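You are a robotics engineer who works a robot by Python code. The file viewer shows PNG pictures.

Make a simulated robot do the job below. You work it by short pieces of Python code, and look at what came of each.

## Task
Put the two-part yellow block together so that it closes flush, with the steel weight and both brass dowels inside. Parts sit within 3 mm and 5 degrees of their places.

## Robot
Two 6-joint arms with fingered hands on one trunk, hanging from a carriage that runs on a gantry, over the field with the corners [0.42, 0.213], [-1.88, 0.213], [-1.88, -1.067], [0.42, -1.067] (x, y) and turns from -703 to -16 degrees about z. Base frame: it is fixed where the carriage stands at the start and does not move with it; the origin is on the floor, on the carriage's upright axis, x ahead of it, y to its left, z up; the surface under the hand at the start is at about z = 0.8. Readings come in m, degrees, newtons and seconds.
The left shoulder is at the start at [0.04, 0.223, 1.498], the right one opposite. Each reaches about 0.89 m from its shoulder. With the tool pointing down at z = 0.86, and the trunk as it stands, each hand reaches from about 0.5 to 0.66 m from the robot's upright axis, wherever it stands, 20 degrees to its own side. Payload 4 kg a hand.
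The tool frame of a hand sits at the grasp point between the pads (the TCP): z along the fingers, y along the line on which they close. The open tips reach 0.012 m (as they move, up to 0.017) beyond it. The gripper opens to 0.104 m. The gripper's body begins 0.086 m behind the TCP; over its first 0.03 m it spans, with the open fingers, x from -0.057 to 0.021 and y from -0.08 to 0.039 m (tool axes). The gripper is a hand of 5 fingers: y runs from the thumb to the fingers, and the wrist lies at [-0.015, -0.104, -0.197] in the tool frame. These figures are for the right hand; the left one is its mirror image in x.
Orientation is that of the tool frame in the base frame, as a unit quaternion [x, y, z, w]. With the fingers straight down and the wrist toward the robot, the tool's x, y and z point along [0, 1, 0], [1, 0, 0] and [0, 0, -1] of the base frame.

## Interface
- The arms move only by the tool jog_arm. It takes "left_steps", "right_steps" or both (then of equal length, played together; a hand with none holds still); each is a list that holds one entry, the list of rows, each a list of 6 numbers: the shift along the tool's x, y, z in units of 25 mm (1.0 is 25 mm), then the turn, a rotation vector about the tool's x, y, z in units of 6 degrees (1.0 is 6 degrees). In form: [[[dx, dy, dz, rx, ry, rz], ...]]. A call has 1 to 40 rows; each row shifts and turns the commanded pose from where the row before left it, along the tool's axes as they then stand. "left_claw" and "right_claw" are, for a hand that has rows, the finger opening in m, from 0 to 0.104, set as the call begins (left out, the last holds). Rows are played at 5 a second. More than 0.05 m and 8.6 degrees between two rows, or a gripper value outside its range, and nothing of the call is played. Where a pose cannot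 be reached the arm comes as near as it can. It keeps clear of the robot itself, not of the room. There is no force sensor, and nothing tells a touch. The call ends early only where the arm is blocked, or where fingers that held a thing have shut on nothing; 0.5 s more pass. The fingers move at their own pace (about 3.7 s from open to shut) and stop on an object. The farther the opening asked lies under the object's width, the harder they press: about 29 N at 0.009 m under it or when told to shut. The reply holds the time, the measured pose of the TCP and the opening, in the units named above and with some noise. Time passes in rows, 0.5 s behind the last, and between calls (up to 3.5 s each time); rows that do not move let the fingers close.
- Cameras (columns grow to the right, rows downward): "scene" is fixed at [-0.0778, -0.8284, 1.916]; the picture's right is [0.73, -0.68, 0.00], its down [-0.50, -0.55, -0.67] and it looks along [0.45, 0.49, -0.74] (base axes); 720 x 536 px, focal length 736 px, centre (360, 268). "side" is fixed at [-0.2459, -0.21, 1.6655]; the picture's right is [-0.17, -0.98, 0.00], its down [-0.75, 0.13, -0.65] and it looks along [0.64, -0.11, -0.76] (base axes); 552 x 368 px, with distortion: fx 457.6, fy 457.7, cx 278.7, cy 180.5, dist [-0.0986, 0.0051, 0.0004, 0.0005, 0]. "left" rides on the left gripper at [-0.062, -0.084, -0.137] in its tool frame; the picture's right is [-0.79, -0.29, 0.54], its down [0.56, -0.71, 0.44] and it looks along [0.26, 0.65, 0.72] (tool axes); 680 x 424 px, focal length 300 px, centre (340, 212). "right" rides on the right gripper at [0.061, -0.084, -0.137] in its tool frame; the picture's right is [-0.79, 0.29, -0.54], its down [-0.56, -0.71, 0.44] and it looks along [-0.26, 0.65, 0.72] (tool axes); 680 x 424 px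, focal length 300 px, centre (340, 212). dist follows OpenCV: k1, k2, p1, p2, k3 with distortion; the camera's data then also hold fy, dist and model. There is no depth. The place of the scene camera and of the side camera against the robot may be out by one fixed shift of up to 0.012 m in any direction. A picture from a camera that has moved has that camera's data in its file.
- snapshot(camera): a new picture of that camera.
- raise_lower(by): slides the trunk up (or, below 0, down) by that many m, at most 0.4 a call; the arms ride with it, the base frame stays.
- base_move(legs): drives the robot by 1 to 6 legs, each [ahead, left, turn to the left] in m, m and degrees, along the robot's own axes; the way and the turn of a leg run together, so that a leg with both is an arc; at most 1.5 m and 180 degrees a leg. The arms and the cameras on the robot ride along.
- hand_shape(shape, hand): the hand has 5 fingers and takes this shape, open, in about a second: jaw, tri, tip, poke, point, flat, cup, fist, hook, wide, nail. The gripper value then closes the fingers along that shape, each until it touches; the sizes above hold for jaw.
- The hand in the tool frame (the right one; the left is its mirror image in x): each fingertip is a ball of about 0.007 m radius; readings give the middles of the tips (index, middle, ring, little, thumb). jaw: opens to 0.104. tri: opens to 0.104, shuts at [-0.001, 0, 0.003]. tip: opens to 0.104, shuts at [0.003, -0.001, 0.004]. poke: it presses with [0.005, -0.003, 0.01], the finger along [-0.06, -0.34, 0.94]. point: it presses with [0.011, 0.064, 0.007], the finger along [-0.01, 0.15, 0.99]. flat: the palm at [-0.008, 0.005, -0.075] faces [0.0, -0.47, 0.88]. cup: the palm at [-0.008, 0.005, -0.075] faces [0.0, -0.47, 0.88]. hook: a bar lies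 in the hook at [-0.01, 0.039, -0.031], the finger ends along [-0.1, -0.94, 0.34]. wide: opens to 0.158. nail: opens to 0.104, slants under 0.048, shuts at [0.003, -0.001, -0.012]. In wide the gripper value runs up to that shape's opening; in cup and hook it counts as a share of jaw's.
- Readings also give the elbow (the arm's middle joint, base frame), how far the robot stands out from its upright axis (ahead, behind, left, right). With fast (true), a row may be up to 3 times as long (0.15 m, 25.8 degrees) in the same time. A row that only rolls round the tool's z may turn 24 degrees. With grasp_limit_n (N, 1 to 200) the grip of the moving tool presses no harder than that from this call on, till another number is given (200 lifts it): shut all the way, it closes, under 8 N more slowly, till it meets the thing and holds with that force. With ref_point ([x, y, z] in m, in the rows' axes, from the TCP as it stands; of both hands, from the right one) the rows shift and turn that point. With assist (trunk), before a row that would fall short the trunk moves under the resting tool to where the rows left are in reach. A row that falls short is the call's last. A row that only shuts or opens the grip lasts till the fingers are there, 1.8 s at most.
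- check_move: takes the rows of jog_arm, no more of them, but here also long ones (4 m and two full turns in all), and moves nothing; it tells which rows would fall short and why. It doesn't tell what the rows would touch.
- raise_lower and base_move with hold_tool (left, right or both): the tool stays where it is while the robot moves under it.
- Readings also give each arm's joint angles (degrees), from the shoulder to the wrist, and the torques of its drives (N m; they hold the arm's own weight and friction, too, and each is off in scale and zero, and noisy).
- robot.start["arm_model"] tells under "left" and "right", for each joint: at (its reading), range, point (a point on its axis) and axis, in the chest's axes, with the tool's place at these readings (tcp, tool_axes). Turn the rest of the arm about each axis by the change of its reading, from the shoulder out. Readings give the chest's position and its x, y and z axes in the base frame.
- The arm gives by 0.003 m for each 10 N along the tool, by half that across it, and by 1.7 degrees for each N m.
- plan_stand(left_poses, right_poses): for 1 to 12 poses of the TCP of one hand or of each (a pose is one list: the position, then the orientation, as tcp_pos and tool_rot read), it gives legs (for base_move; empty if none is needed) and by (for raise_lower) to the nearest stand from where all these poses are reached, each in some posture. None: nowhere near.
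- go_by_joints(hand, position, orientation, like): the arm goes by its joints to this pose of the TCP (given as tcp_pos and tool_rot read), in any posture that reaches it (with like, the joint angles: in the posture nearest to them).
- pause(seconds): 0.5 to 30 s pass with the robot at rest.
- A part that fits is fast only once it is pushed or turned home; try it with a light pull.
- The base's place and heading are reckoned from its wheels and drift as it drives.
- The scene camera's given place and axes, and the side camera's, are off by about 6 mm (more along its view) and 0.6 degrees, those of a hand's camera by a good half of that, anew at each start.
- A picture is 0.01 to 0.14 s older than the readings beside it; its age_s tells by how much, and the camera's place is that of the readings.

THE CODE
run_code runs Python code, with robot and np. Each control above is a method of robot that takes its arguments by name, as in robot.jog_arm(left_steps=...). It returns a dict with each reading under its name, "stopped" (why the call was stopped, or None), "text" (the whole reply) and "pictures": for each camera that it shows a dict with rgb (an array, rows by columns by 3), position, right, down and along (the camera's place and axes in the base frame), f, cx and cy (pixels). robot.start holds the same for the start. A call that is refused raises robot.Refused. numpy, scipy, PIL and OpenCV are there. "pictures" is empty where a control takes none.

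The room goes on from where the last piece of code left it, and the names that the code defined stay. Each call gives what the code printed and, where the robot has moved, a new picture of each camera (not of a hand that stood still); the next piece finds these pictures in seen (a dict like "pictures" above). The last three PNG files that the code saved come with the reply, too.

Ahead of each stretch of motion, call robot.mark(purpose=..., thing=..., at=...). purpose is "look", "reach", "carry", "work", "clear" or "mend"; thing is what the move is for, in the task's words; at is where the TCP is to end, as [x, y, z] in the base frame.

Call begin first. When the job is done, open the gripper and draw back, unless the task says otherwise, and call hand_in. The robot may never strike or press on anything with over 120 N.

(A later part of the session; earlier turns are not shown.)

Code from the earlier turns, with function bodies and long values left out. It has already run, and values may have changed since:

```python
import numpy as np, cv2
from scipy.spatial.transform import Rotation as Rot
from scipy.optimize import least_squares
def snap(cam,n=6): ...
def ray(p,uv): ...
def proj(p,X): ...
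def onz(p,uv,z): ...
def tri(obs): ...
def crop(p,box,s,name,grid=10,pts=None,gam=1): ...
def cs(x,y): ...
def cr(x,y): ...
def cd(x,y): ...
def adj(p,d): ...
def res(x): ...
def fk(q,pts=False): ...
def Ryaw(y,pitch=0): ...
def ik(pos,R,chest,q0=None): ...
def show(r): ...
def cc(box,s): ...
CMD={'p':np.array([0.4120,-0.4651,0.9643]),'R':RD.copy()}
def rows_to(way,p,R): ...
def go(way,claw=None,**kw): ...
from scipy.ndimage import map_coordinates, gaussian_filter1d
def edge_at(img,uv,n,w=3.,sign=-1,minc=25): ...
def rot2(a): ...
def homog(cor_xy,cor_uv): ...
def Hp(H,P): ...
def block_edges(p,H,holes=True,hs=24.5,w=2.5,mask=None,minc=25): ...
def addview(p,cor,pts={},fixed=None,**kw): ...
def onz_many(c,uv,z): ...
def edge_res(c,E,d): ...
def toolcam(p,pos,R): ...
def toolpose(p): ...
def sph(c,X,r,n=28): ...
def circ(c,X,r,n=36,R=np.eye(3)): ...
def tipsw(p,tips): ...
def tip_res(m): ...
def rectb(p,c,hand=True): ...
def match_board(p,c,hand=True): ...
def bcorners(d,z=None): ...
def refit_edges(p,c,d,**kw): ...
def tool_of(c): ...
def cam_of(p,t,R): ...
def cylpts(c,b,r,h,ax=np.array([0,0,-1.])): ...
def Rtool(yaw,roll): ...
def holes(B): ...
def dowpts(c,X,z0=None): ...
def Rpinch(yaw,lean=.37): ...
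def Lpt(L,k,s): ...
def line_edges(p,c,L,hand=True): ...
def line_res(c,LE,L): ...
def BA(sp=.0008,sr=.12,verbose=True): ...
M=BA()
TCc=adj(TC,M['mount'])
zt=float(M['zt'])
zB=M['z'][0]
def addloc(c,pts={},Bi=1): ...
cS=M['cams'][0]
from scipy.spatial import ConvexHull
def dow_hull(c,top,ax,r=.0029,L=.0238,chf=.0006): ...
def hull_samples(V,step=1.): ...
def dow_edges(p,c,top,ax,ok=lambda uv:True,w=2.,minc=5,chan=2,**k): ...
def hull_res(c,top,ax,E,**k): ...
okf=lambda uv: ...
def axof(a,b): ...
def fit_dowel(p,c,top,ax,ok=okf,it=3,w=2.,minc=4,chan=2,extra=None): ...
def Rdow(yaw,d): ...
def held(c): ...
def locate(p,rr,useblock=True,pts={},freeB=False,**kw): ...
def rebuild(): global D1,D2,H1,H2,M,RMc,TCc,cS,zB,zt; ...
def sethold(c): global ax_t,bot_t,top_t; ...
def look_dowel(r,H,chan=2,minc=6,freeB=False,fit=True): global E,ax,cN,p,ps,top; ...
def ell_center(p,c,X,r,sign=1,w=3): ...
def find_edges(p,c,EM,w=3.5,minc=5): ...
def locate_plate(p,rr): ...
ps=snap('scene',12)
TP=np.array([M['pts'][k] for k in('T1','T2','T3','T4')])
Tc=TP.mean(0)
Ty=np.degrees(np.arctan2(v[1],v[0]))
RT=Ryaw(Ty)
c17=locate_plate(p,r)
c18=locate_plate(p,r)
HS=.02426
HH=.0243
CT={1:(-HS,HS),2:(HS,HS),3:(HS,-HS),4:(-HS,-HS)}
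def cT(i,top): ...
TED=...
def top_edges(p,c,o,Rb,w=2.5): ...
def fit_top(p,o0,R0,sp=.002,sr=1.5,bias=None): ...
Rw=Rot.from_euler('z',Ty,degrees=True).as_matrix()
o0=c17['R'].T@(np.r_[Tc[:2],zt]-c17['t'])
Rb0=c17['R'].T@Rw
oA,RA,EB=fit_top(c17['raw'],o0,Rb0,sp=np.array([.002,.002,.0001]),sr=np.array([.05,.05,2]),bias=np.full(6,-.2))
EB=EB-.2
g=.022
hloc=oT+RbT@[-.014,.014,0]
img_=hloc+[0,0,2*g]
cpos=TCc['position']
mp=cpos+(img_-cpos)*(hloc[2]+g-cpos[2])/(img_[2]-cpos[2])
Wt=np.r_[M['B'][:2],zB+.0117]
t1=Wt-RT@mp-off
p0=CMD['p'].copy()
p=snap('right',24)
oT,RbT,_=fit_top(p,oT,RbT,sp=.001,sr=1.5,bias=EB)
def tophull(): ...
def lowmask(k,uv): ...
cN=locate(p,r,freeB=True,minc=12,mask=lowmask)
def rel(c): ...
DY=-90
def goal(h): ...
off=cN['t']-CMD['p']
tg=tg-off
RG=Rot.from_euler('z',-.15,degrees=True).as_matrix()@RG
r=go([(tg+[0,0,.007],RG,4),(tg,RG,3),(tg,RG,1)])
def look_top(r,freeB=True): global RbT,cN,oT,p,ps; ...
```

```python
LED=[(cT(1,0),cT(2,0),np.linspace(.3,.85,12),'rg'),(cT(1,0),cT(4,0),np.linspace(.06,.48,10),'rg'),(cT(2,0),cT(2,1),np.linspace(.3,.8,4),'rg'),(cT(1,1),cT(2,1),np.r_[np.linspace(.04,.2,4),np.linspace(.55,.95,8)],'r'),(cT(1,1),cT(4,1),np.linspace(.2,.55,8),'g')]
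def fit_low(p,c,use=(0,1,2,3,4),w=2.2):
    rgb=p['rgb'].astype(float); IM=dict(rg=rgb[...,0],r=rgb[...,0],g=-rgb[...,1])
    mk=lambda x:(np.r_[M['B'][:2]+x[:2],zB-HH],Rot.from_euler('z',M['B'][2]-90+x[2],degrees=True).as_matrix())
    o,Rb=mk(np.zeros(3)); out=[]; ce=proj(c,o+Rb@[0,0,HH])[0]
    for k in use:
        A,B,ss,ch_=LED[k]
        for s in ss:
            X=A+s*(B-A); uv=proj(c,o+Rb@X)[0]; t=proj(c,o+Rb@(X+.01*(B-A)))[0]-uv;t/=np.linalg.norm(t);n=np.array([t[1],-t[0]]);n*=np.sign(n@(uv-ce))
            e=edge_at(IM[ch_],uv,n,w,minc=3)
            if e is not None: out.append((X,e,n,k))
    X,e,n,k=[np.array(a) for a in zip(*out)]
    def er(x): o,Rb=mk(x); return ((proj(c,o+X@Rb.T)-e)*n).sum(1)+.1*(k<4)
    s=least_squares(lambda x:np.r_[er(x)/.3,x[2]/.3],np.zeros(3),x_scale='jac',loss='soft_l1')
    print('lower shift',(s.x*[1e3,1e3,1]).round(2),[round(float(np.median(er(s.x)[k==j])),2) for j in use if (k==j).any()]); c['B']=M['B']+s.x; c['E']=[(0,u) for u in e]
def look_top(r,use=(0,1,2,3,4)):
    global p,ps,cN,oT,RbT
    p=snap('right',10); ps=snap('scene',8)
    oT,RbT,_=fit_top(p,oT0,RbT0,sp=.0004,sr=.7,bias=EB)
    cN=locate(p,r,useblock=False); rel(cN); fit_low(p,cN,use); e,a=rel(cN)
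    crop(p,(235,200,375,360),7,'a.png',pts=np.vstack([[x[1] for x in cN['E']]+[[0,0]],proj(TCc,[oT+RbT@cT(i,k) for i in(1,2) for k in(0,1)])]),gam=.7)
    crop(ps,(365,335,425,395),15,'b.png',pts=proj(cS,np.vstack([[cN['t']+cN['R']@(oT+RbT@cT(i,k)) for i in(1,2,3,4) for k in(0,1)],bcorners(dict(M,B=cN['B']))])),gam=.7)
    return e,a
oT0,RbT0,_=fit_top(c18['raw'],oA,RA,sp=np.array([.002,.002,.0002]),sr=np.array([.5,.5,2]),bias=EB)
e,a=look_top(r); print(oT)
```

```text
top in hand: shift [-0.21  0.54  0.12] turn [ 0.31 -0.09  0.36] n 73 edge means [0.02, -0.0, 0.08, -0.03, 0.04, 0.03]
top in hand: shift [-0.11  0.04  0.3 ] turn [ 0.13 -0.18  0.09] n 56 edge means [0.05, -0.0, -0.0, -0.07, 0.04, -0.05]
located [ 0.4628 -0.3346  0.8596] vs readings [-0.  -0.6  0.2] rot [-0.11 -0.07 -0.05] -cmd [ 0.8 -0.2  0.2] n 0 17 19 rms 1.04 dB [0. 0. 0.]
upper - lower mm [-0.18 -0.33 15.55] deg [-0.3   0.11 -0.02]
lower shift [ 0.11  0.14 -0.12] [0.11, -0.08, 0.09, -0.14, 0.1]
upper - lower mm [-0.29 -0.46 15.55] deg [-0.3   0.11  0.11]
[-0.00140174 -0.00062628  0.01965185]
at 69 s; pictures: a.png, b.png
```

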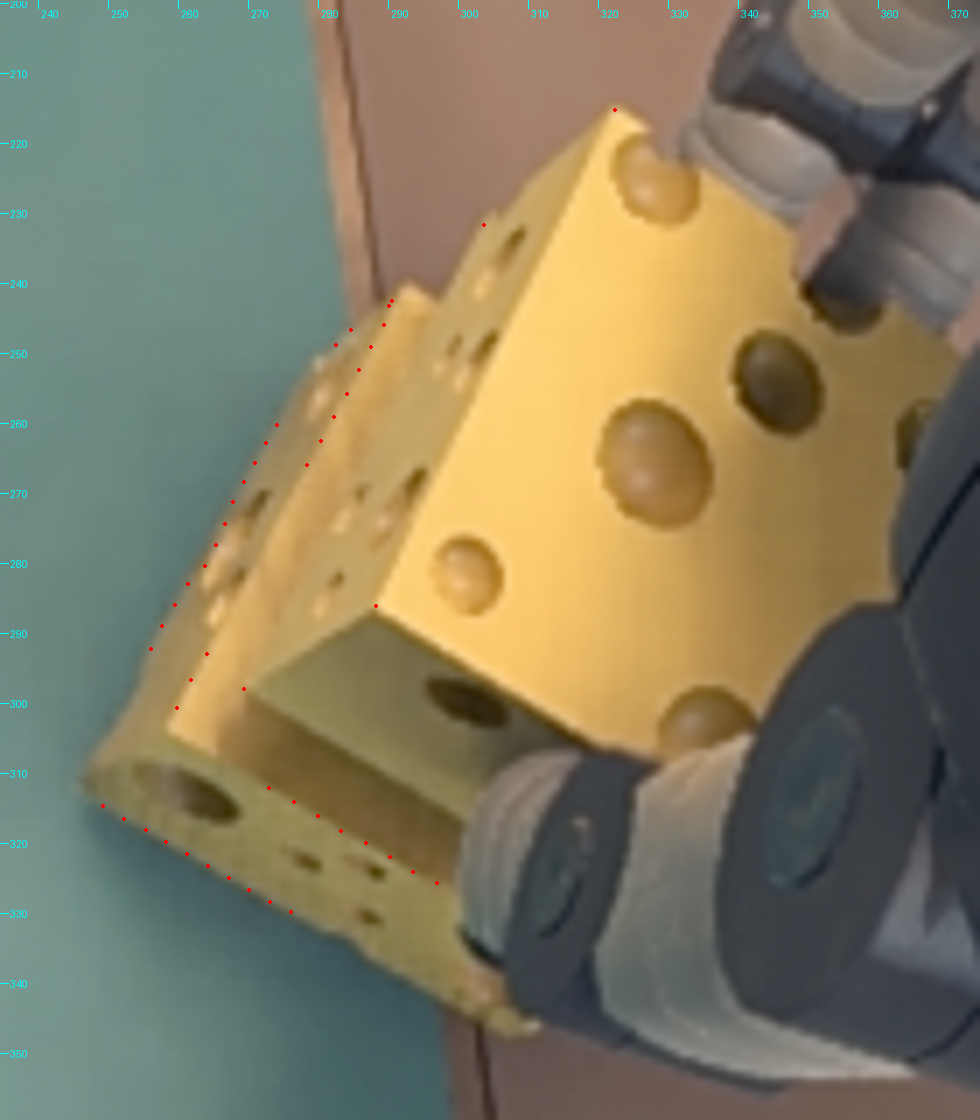

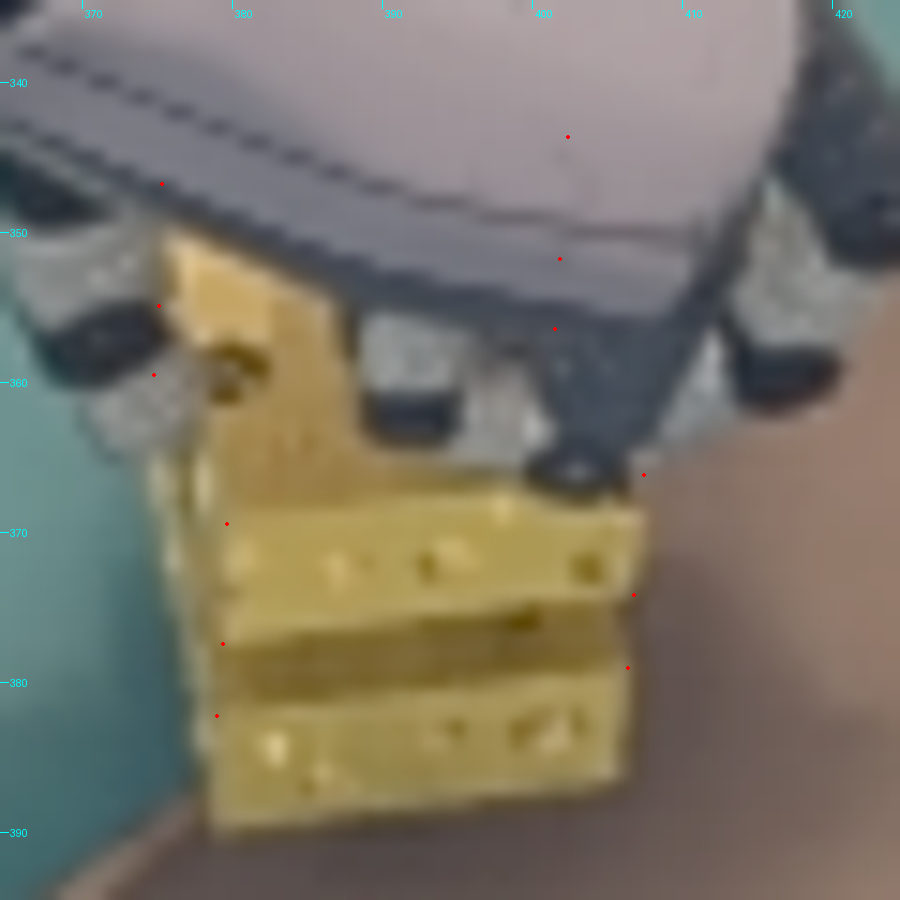

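```python
p0=CMD['p'].copy(); pc_=p0-np.r_[e[:2],0]
r=go([(pc_-[0,0,.0025],None,2),(pc_-[0,0,.0059],None,4),(pc_-[0,0,.0059],None,1)])
e,a=look_top(r)
```

```text
t 70.2 stopped None pos [0.4655, -0.3333, 0.8543] rot [0.882, 0.472, 0.003, 0.004] open 0.0415 chest [0.0007, -0.0008, 1.3586]
 tips [[0.008, 0.0279, 0.0043], [-0.01, 0.0276, 0.0044], [-0.027, -0.0045, -0.0648], [-0.0429, -0.0077, -0.0702], [-0.0001, -0.0307, 0.0036]]
 q [-1.7, 1.0, 0.0, 100.1, -20.5, -67.4, 36.7] tau [7.3, 0.87, 0.49, 5.49, -1.21, 0.51, -0.1]
 cmd [ 0.4623 -0.3339  0.8535] err mm [3.2 0.6 0.8] deg [-0.11  0.05  0.18]
top in hand: shift [-0.19 -0.05  0.03] turn [ 0.36 -0.1  -0.06] n 66 edge means [0.05, -0.0, -0.09, 0.04, -0.0, -0.01]
located [ 0.4639 -0.333   0.8551] vs readings [ 0.4 -0.1  0.5] rot [-0.05 -0.06 -0.01] -cmd [1.7 1.  1.5] n 0 17 16 rms 1.73 dB [0. 0. 0.]
upper - lower mm [ 0.92  1.29 11.25] deg [-0.11  0.12  0.2 ]
lower shift [-0.02 -0.03 -0.37] [-0.18, -0.11, -0.39, 1.35, 0.1]
upper - lower mm [ 0.94  1.31 11.25] deg [-0.1   0.12  0.57]
at 70 s; pictures: scene, right, side, a.png, b.png
```

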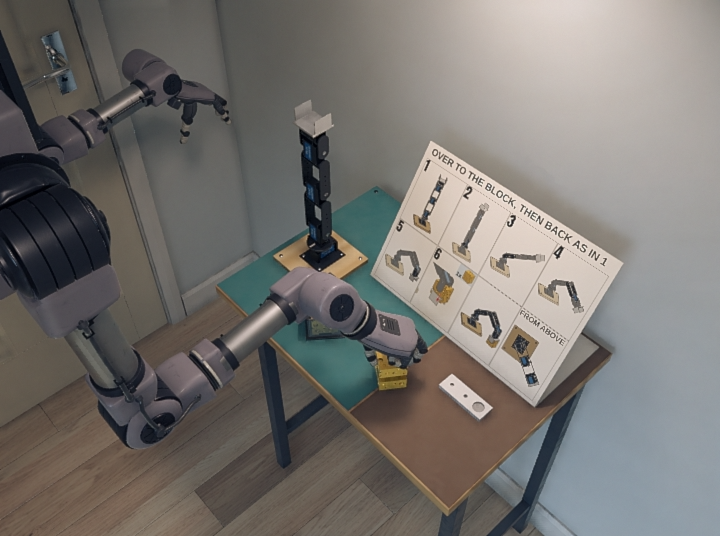

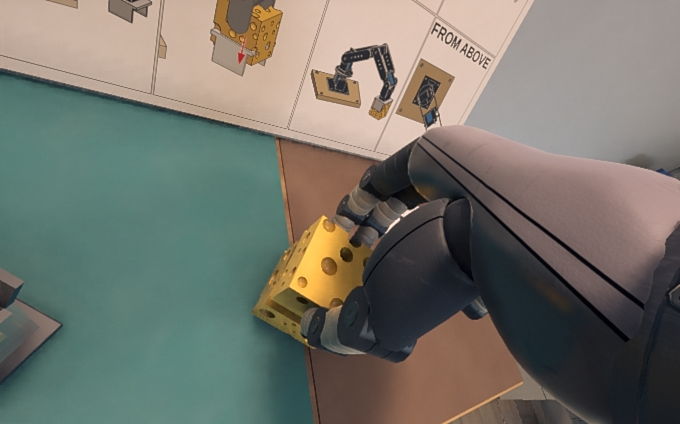

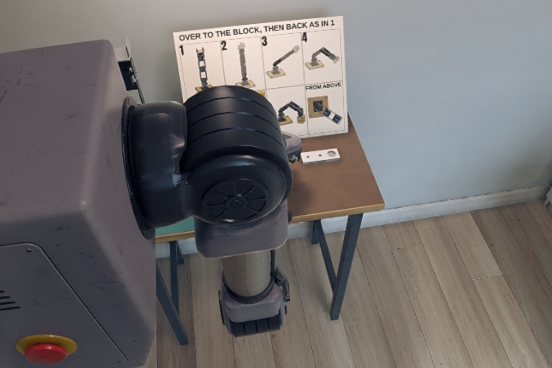

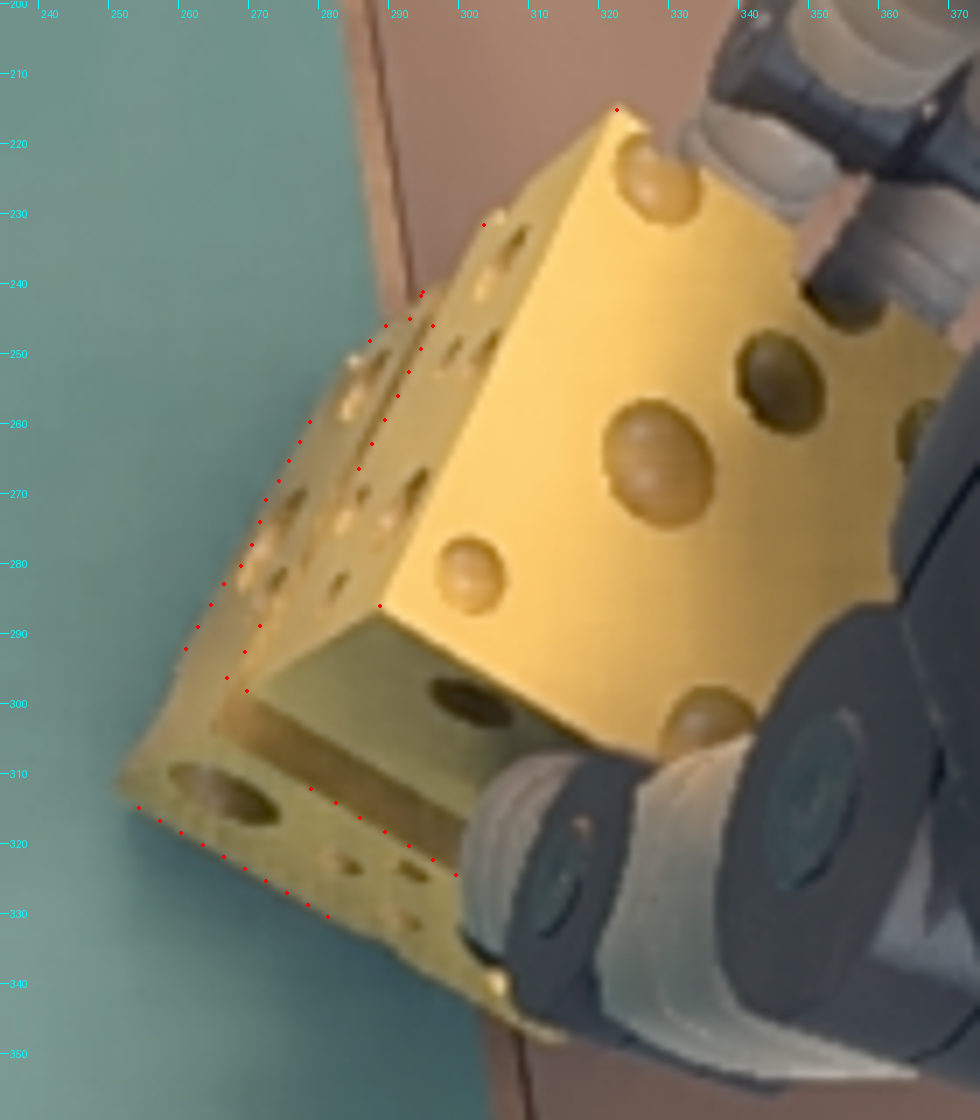

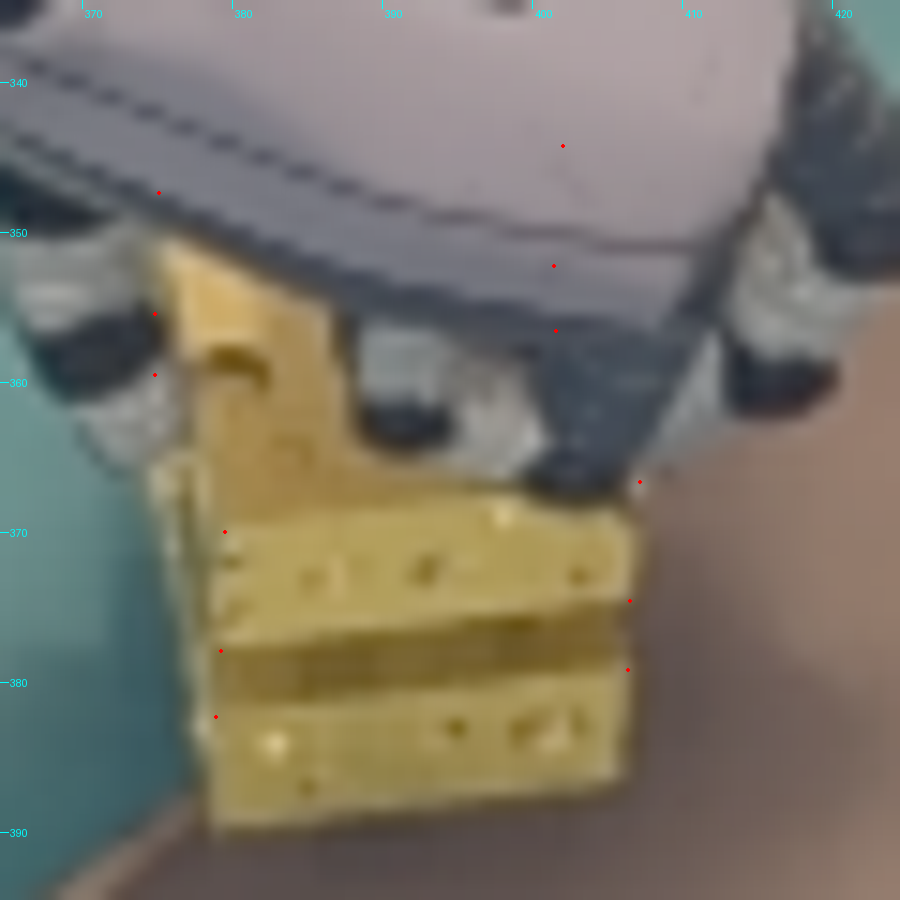

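```python
p0=CMD['p'].copy(); pc_=p0-np.r_[e[:2],0]+[0,0,.0004]
r=go([(pc_,None,3),(pc_,None,1)])
e,a=look_top(r,use=(0,1,2,4))
```

```text
t 71.1 stopped None pos [0.4622, -0.3353, 0.8553] rot [0.882, 0.472, 0.002, 0.003] open 0.0415 chest [0.0006, -0.0007, 1.3585]
 tips [[0.008, 0.0279, 0.0043], [-0.01, 0.0276, 0.0044], [-0.027, -0.0045, -0.0648], [-0.0429, -0.0077, -0.0702], [-0.0001, -0.0307, 0.0036]]
 q [-1.8, 1.4, 0.0, 100.4, -20.1, -67.6, 36.7] tau [7.03, 2.17, 0.6, 5.78, -1.63, 0.62, -0.03]
 cmd [ 0.4613 -0.3353  0.8539] err mm [ 0.9 -0.   1.4] deg [-0.06  0.21  0.18]
top in hand: shift [-0.06  0.03  0.15] turn [ 0.1  -0.04  0.04] n 55 edge means [0.04, -0.01, -0.0, 0.01, 0.02, -0.03]
located [ 0.4627 -0.3345  0.8555] vs readings [ 0.6 -0.1  0.2] rot [-0.07 -0.08 -0.02] -cmd [1.3 0.8 1.5] n 0 17 17 rms 1.89 dB [0. 0. 0.]
upper - lower mm [-0.24 -0.13 11.54] deg [-0.16 -0.02  0.1 ]
lower shift [-0.15 -0.27  0.16] [-0.0, -0.09, -0.39, 0.06]
upper - lower mm [-0.09  0.13 11.54] deg [-0.16 -0.02 -0.06]
at 71 s; pictures: scene, side, a.png, b.png
```

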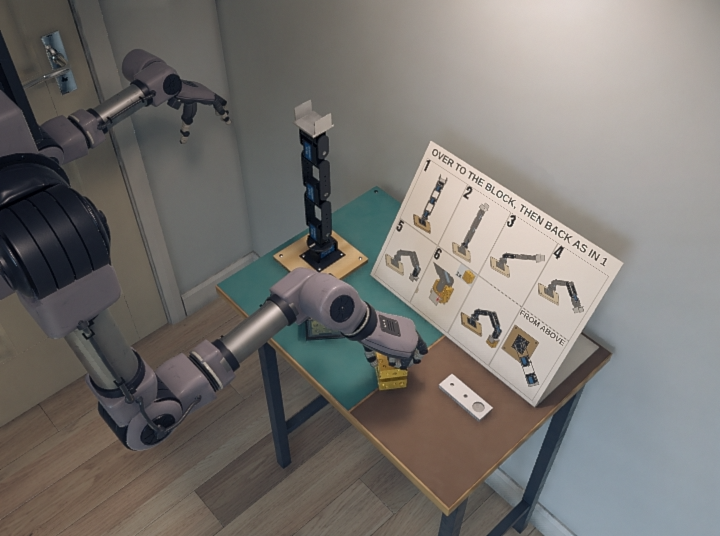

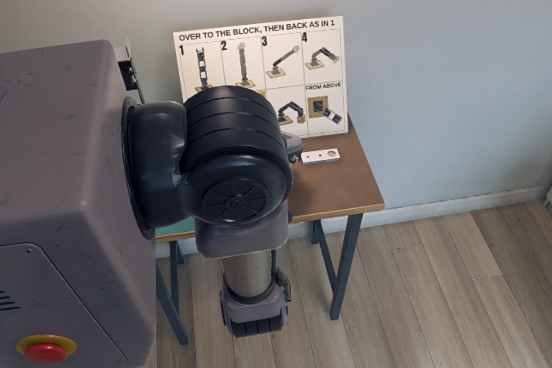

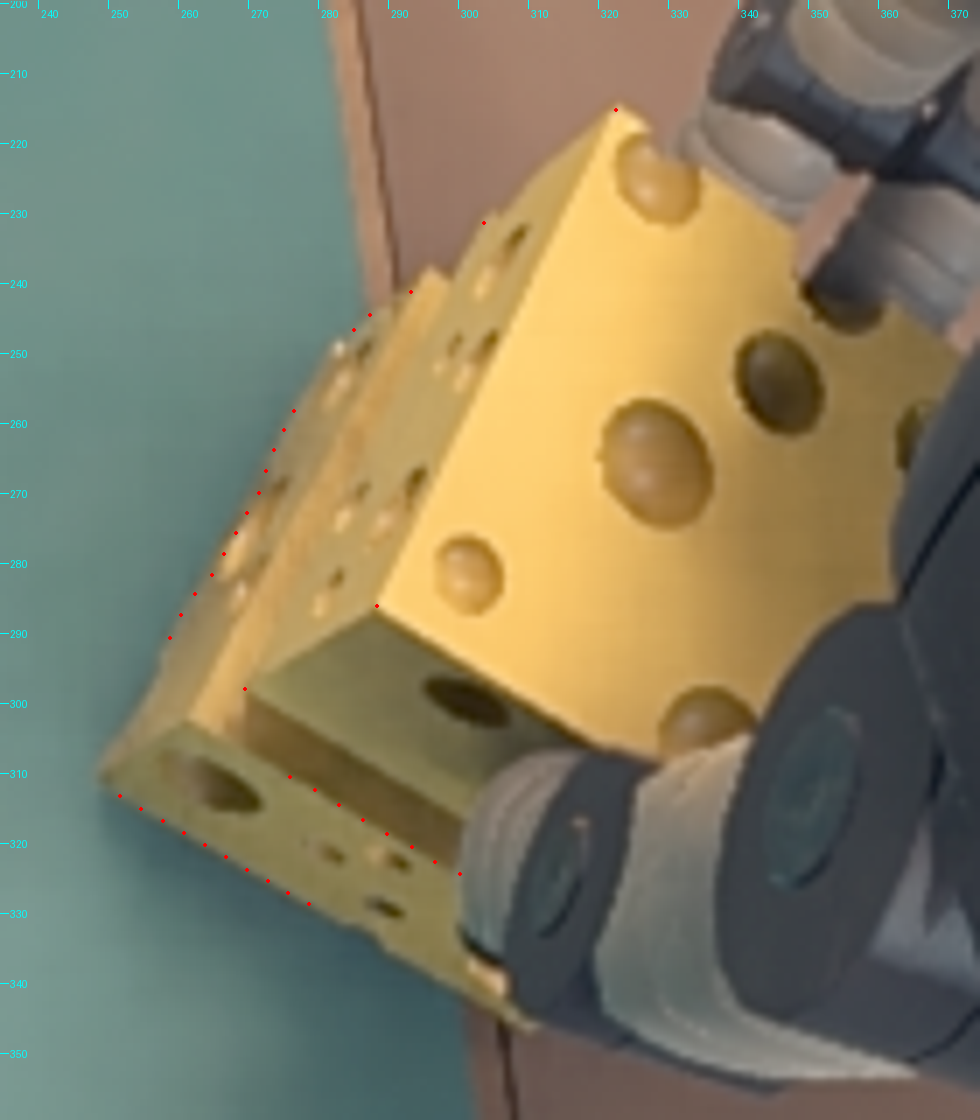

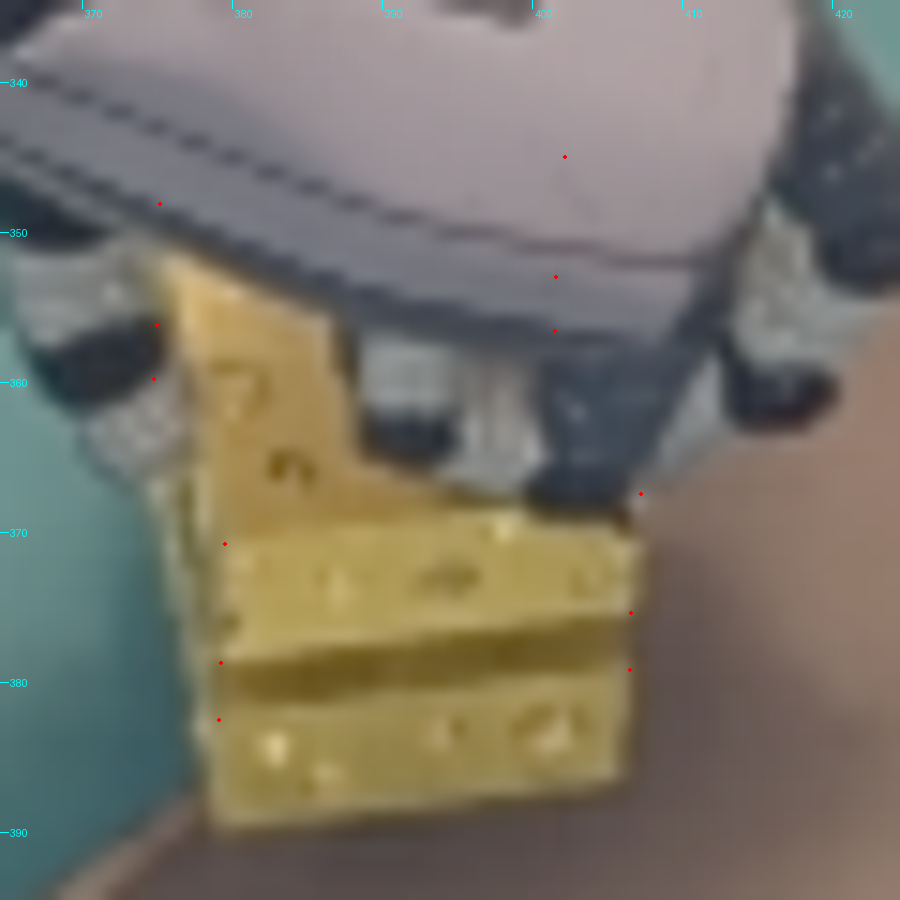

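```python
pc_=CMD['p']+[0,0,-.002]
r=go([(pc_,None,3),(pc_,None,1)])
e,a=look_top(r,use=(0,1,2,4))
```

```text
t 72.0 stopped None pos [0.4624, -0.335, 0.8548] rot [0.882, 0.472, 0.003, 0.004] open 0.0415 chest [0.0008, -0.0008, 1.3586]
 tips [[0.008, 0.0279, 0.0043], [-0.01, 0.0276, 0.0044], [-0.027, -0.0045, -0.0648], [-0.0429, -0.0077, -0.0702], [-0.0001, -0.0307, 0.0036]]
 q [-1.9, 1.3, 0.0, 100.3, -20.3, -67.3, 36.8] tau [5.72, 1.24, 0.53, 4.98, -1.12, 0.25, -0.09]
 cmd [ 0.4613 -0.3353  0.8519] err mm [1.1 0.3 2.9] deg [-0.11  0.05  0.18]
top in hand: shift [-0.    0.07  0.13] turn [0.3  0.29 0.06] n 61 edge means [0.06, -0.01, -0.04, -0.07, 0.04, -0.01]
located [ 0.463  -0.3342  0.8548] vs readings [0.9 0.6 0.1] rot [-0.06 -0.13  0.01] -cmd [1.6 1.  2.9] n 0 17 21 rms 1.94 dB [0. 0. 0.]
upper - lower mm [ 0.16  0.1  10.89] deg [ 0.17 -0.19  0.08]
lower shift [ 0.04 -0.    0.03] [-0.08, -0.08, -0.04, 0.1]
upper - lower mm [ 0.12  0.1  10.89] deg [ 0.17 -0.19  0.05]
at 72 s; pictures: scene, side, a.png, b.png
```

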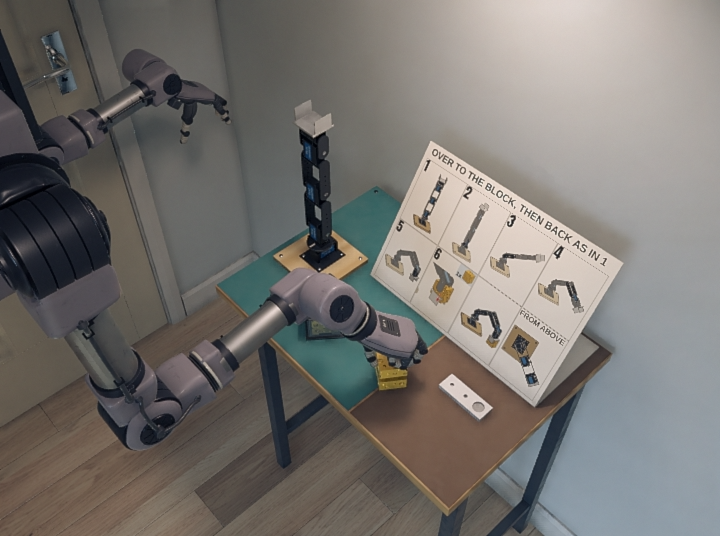

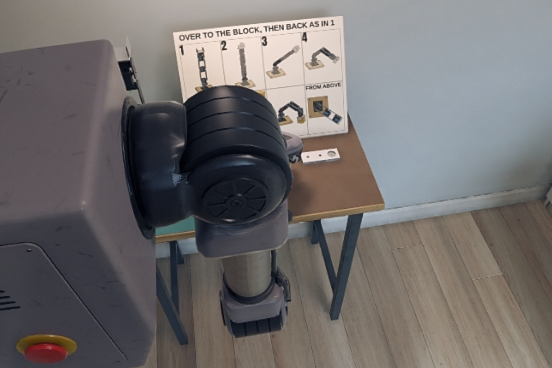

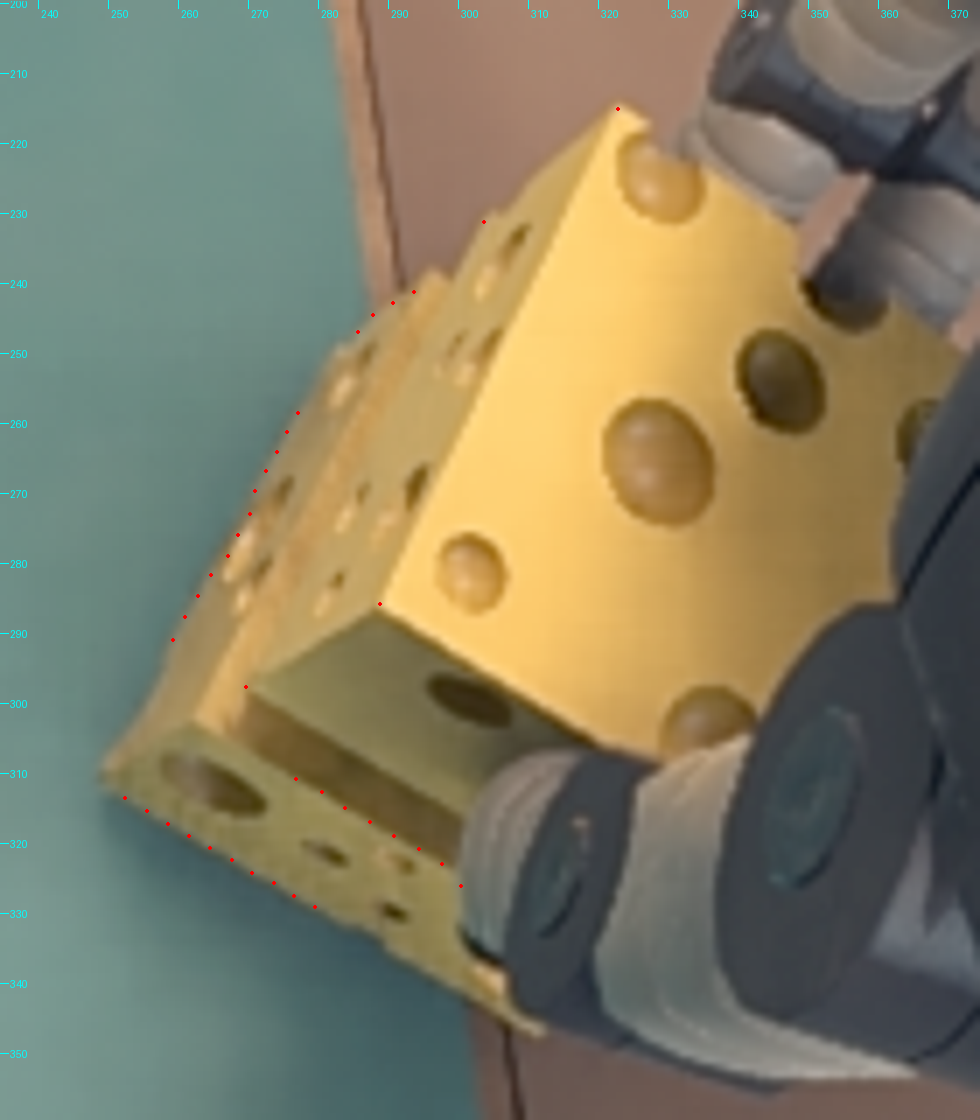

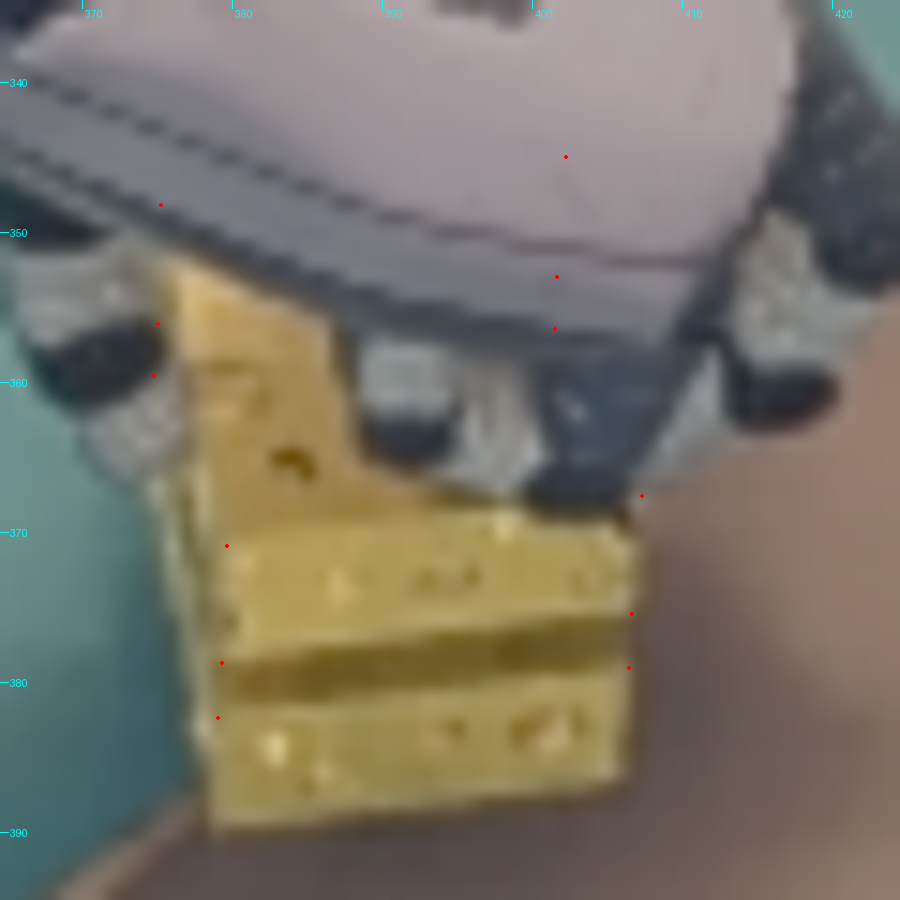

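```python
DY=0
tg,RG=goal(.0150); off=np.array([.0008,.0003,0]); tg=tg-off
p0=CMD['p'].copy()
way=[(p0+[0,0,.009],None,2),(tg+[0,0,.002],RG,12),(tg,RG,1),(tg,RG,1)]
ck=robot.check_move(right_steps=[rows_to(way+[(tg-[0,0,.017],RG,1)],p0,CMD['R'])[0]])['text']; print(ck); assert ck.startswith('every row')
robot.mark(purpose='carry',thing='upper half of the yellow block',at=list(map(float,tg-[0,0,.015])))
r=go(way)
p=snap('right',10); oT,RbT,_=fit_top(p,oT0,RbT0,sp=.0004,sr=.7,bias=EB)
cN=locate(p,r,useblock=False); rel(cN)
crop(p,(235,200,375,360),7,'a.png',pts=proj(cN,np.vstack([bcorners(M),bcorners(M,zt)])),gam=.7)
```

```text
every row is in reach
right fingertips at the last pose, as now bent (base frame): [[0.47, -0.306, 0.839], [0.485, -0.316, 0.839], [0.48, -0.354, 0.907], [0.492, -0.365, 0.912], [0.444, -0.359, 0.839]]
t 75.5 stopped None pos [0.4603, -0.3341, 0.8591] rot [0.289, 0.957, 0.006, 0.002] open 0.042 chest [0.0006, -0.0006, 1.3585]
 tips [[0.008, 0.0279, 0.0043], [-0.01, 0.0276, 0.0044], [-0.0276, -0.004, -0.0656], [-0.0436, -0.0073, -0.07], [0.0004, -0.0307, 0.0034]]
 q [4.9, 27.0, 0.0, 96.4, 57.4, -77.7, -53.8] tau [9.83, 7.57, 0.65, 5.7, -0.35, 0.57, 0.03]
 cmd [ 0.4601 -0.3344  0.8589] err mm [0.2 0.3 0.2] deg [0.2  0.06 0.23]
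top in hand: shift [0.45 0.11 0.6 ] turn [ 0.25 -1.24  1.56] n 51 edge means [-0.14, 0.02, 0.08, -0.03, 0.02, 0.21]
located [ 0.4602 -0.3342  0.858 ] vs readings [ 0.1 -0.6 -0.1] rot [-0.01 -0.   -0.01] -cmd [ 0.1  0.2 -0.9] n 0 0 50 rms 0.35 dB [0. 0. 0.]
upper - lower mm [-1.02  0.23 13.65] deg [-0.67 -1.25 -1.35]
at 75 s; pictures: scene, right, side, a.png
```

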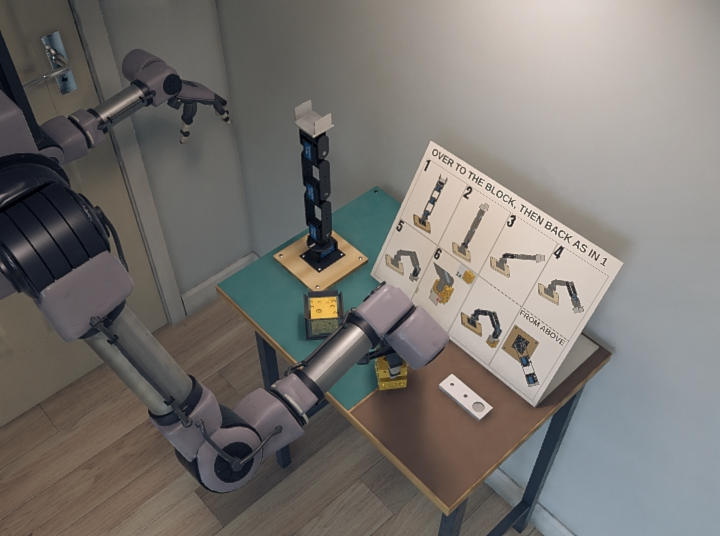

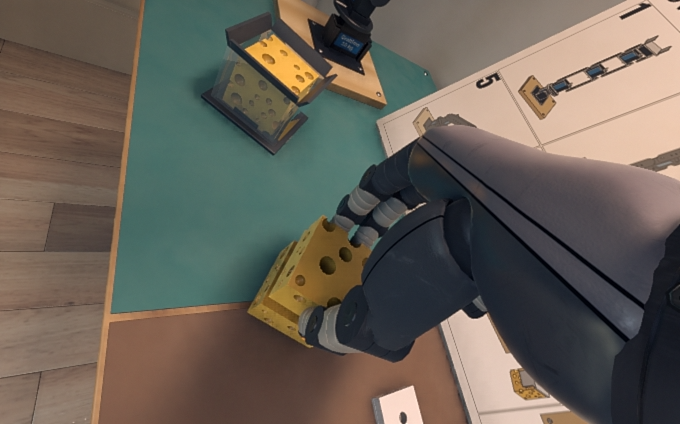

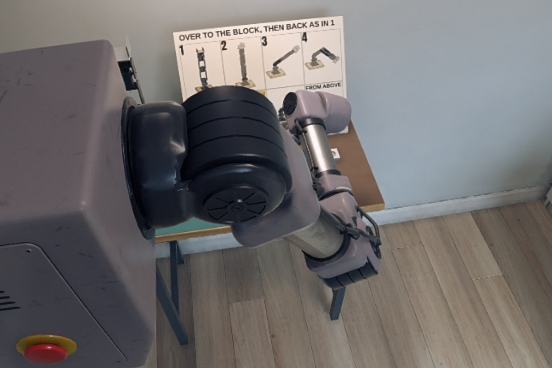

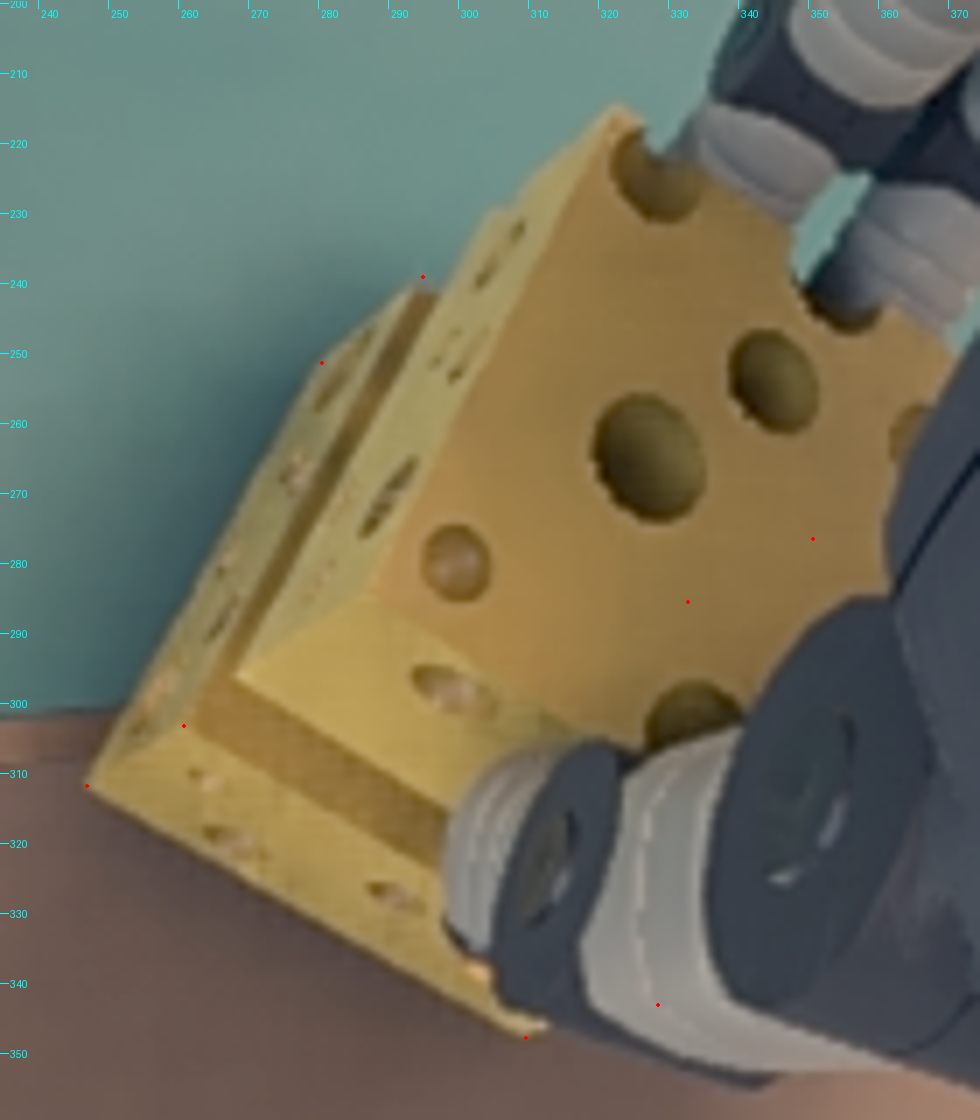

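```python
def cedge(rgb,uv,n,w,minc=2.5):
    t=np.arange(-w-2,w+2.01,.125); tn=np.array([-n[1],n[0]]); G=0
    for ch_ in range(3):
        pr=np.mean([map_coordinates(rgb[...,ch_],[uv[1]+n[1]*t+tn[1]*k,uv[0]+n[0]*t+tn[0]*k],order=1) for k in(-1,-.5,0,.5,1)],0)
        G=G+(gaussian_filter1d(pr,3,order=1)*8)**2
    g=np.sqrt(G); i=int(np.argmax(np.where(abs(t)<=w,g,-1)))
    if g[i]<minc or abs(t[i])>w-.1: return None
    m=abs(t-t[i])<=1.; wt=np.clip(g[m]-.4*g[i],0,None); return uv+n*(wt@t[m]/wt.sum())
def samples(ED): return [(A+s*(B-A),(B-A)/np.linalg.norm(B-A),k) for k,(A,B,ss) in enumerate(ED) for s in ss]
def cfind(p,c,o,Rb,SM,w):
    rgb=p['rgb'].astype(float); out=[]
    for X,T,k in SM:
        uv=proj(c,o+Rb@X)[0]; t=proj(c,o+Rb@(X+1e-4*T))[0]-uv;t/=np.linalg.norm(t);n=np.array([t[1],-t[0]])
        e=cedge(rgb,uv,n,w)
        if e is not None: out.append((X,e,n,k))
    return [np.array(a) for a in zip(*out)]
# dimple rims of the top face, from the picture before the grip
f17=cc((250,195),7); DS=[]
def onT(uv):
    a,d=ray(TCc,uv); a=RA.T@(a-oA); d=RA.T@d; return a+d*(HH-a[2])/d[2]
for j,(u,ur) in enumerate((((358,619),(394,622)),((547,506),(604,512)),((669,423),(715,430)))):
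    X=onT(f17(*u)); rr=np.linalg.norm(onT(f17(*ur))-X); mkc=lambda X,rr:[(X+rr*np.array([np.cos(a),np.sin(a),0]),np.array([-np.sin(a),np.cos(a),0]),10+j) for a in np.arange(14)*2*np.pi/14]
    Q=np.array([onT(e) for e in cfind(c17['raw'],TCc,oA,RA,mkc(X,rr),1.5)[1]])[:,:2]
    s=least_squares(lambda x:(np.linalg.norm(Q-x[:2],axis=1)-x[2])*1e4,np.r_[X[:2],rr],loss='soft_l1'); DS+=mkc(np.r_[s.x[:2],HH],s.x[2])
TSM=samples(TED+[(cT(1,0),cT(1,1),np.linspace(.15,.85,6))])+DS
def fit_top2(p,o0,R0):
    x=np.r_[oT-o0,Rot.from_matrix(RbT@R0.T).as_rotvec()]; mk=lambda x:(o0+x[:3],Rot.from_rotvec(x[3:]).as_matrix()@R0)
    for w in(2.5,1.5,1.3):
        X,e,n,k=cfind(p,TCc,*mk(x),TSM,w)
        def er(x): o,Rb=mk(x); return ((proj(TCc,o+X@Rb.T)-e)*n).sum(1)
        s=least_squares(lambda x:np.r_[er(x)/.3,x[:3]/[.001,.0007,.0003],np.degrees(x[3:])/1.5],x,x_scale='jac',loss='soft_l1'); x=s.x
    print('top in hand: shift',(x[:3]*1e3).round(2),'turn',np.degrees(x[3:]).round(2),'n',len(k),'rms',np.std(er(x)).round(2)); return *mk(x),e
LSM=samples([(cT(1,0),cT(2,0),np.linspace(.08,.92,18)),(cT(1,0),cT(4,0),np.linspace(.06,.85,18)),(cT(2,0),cT(2,1),np.linspace(.15,.85,7)),(cT(1,1),cT(2,1),np.linspace(.08,.92,18)),(cT(1,1),cT(4,1),np.linspace(.08,.52,10)),(cT(1,0),cT(1,1),np.linspace(.2,.8,5))])
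def fit_low2(p,c,use):
    mk=lambda x:(np.r_[M['B'][:2]+x[:2],zB-HH+x[3]],Rot.from_euler('z',M['B'][2]+DY+x[2],degrees=True).as_matrix()); x=np.zeros(4)
    for w in(2.2,1.3):
        X,e,n,k=cfind(p,c,*mk(x),[s for s in LSM if s[2] in use],w)
        def er(x): o,Rb=mk(x); return ((proj(c,o+X@Rb.T)-e)*n).sum(1)
        s=least_squares(lambda x:np.r_[er(x)/.3,x[2]/3,x[3]/.0002],x,x_scale='jac',loss='soft_l1'); x=s.x
    print('lower shift',(x*[1e3,1e3,1,1e3]).round(2),[round(float(np.median(er(x)[k==j])),2) for j in use if (k==j).any()]); c['B']=M['B']+x[:3]; return e
def look_top(r,use=(0,1,2,3,4,5)):
    global p,ps,cN,oT,RbT
    p=snap('right',12); ps=snap('scene',8)
    oT,RbT,e1=fit_top2(p,oT0,RbT0)
    cN=locate(p,r,useblock=False); e2=fit_low2(p,cN,use); e,a=rel(cN)
    crop(p,(235,200,375,360),7,'a.png',pts=np.vstack([e1,e2]),gam=.7)
    crop(ps,(365,345,425,395),15,'b.png',pts=proj(cS,np.vstack([[cN['t']+cN['R']@(oT+RbT@cT(i,k)) for i in(1,2,3,4) for k in(0,1)],bcorners(dict(M,B=cN['B']))])),gam=.7)
    return e,a
fit_top2(c17['raw'],oA,RA); fit_top2(c18['raw'],oT0,RbT0)
e,a=look_top(r)
```

```text
top in hand: shift [ 0.16 -0.23 -0.51] turn [-0.12 -0.17 -0.12] n 120 rms 0.15
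top in hand: shift [ 0.19 -0.26 -0.63] turn [-0.11 -0.15 -0.13] n 121 rms 0.18
top in hand: shift [ 0.88 -0.35 -0.42] turn [0.05 0.19 1.29] n 115 rms 0.19
located [ 0.4602 -0.3342  0.858 ] vs readings [ 0.1 -0.6 -0.1] rot [-0.01 -0.   -0.01] -cmd [ 0.1  0.2 -0.9] n 0 0 50 rms 0.35 dB [0. 0. 0.]
lower shift [-0.59  0.   -0.02  0.19] [-0.05, 0.14, -0.29, 0.14, -0.18, -0.2]
upper - lower mm [-1.05  0.08 14.66] deg [ 0.29 -0.18 -1.04]
at 75 s; pictures: a.png, b.png
```

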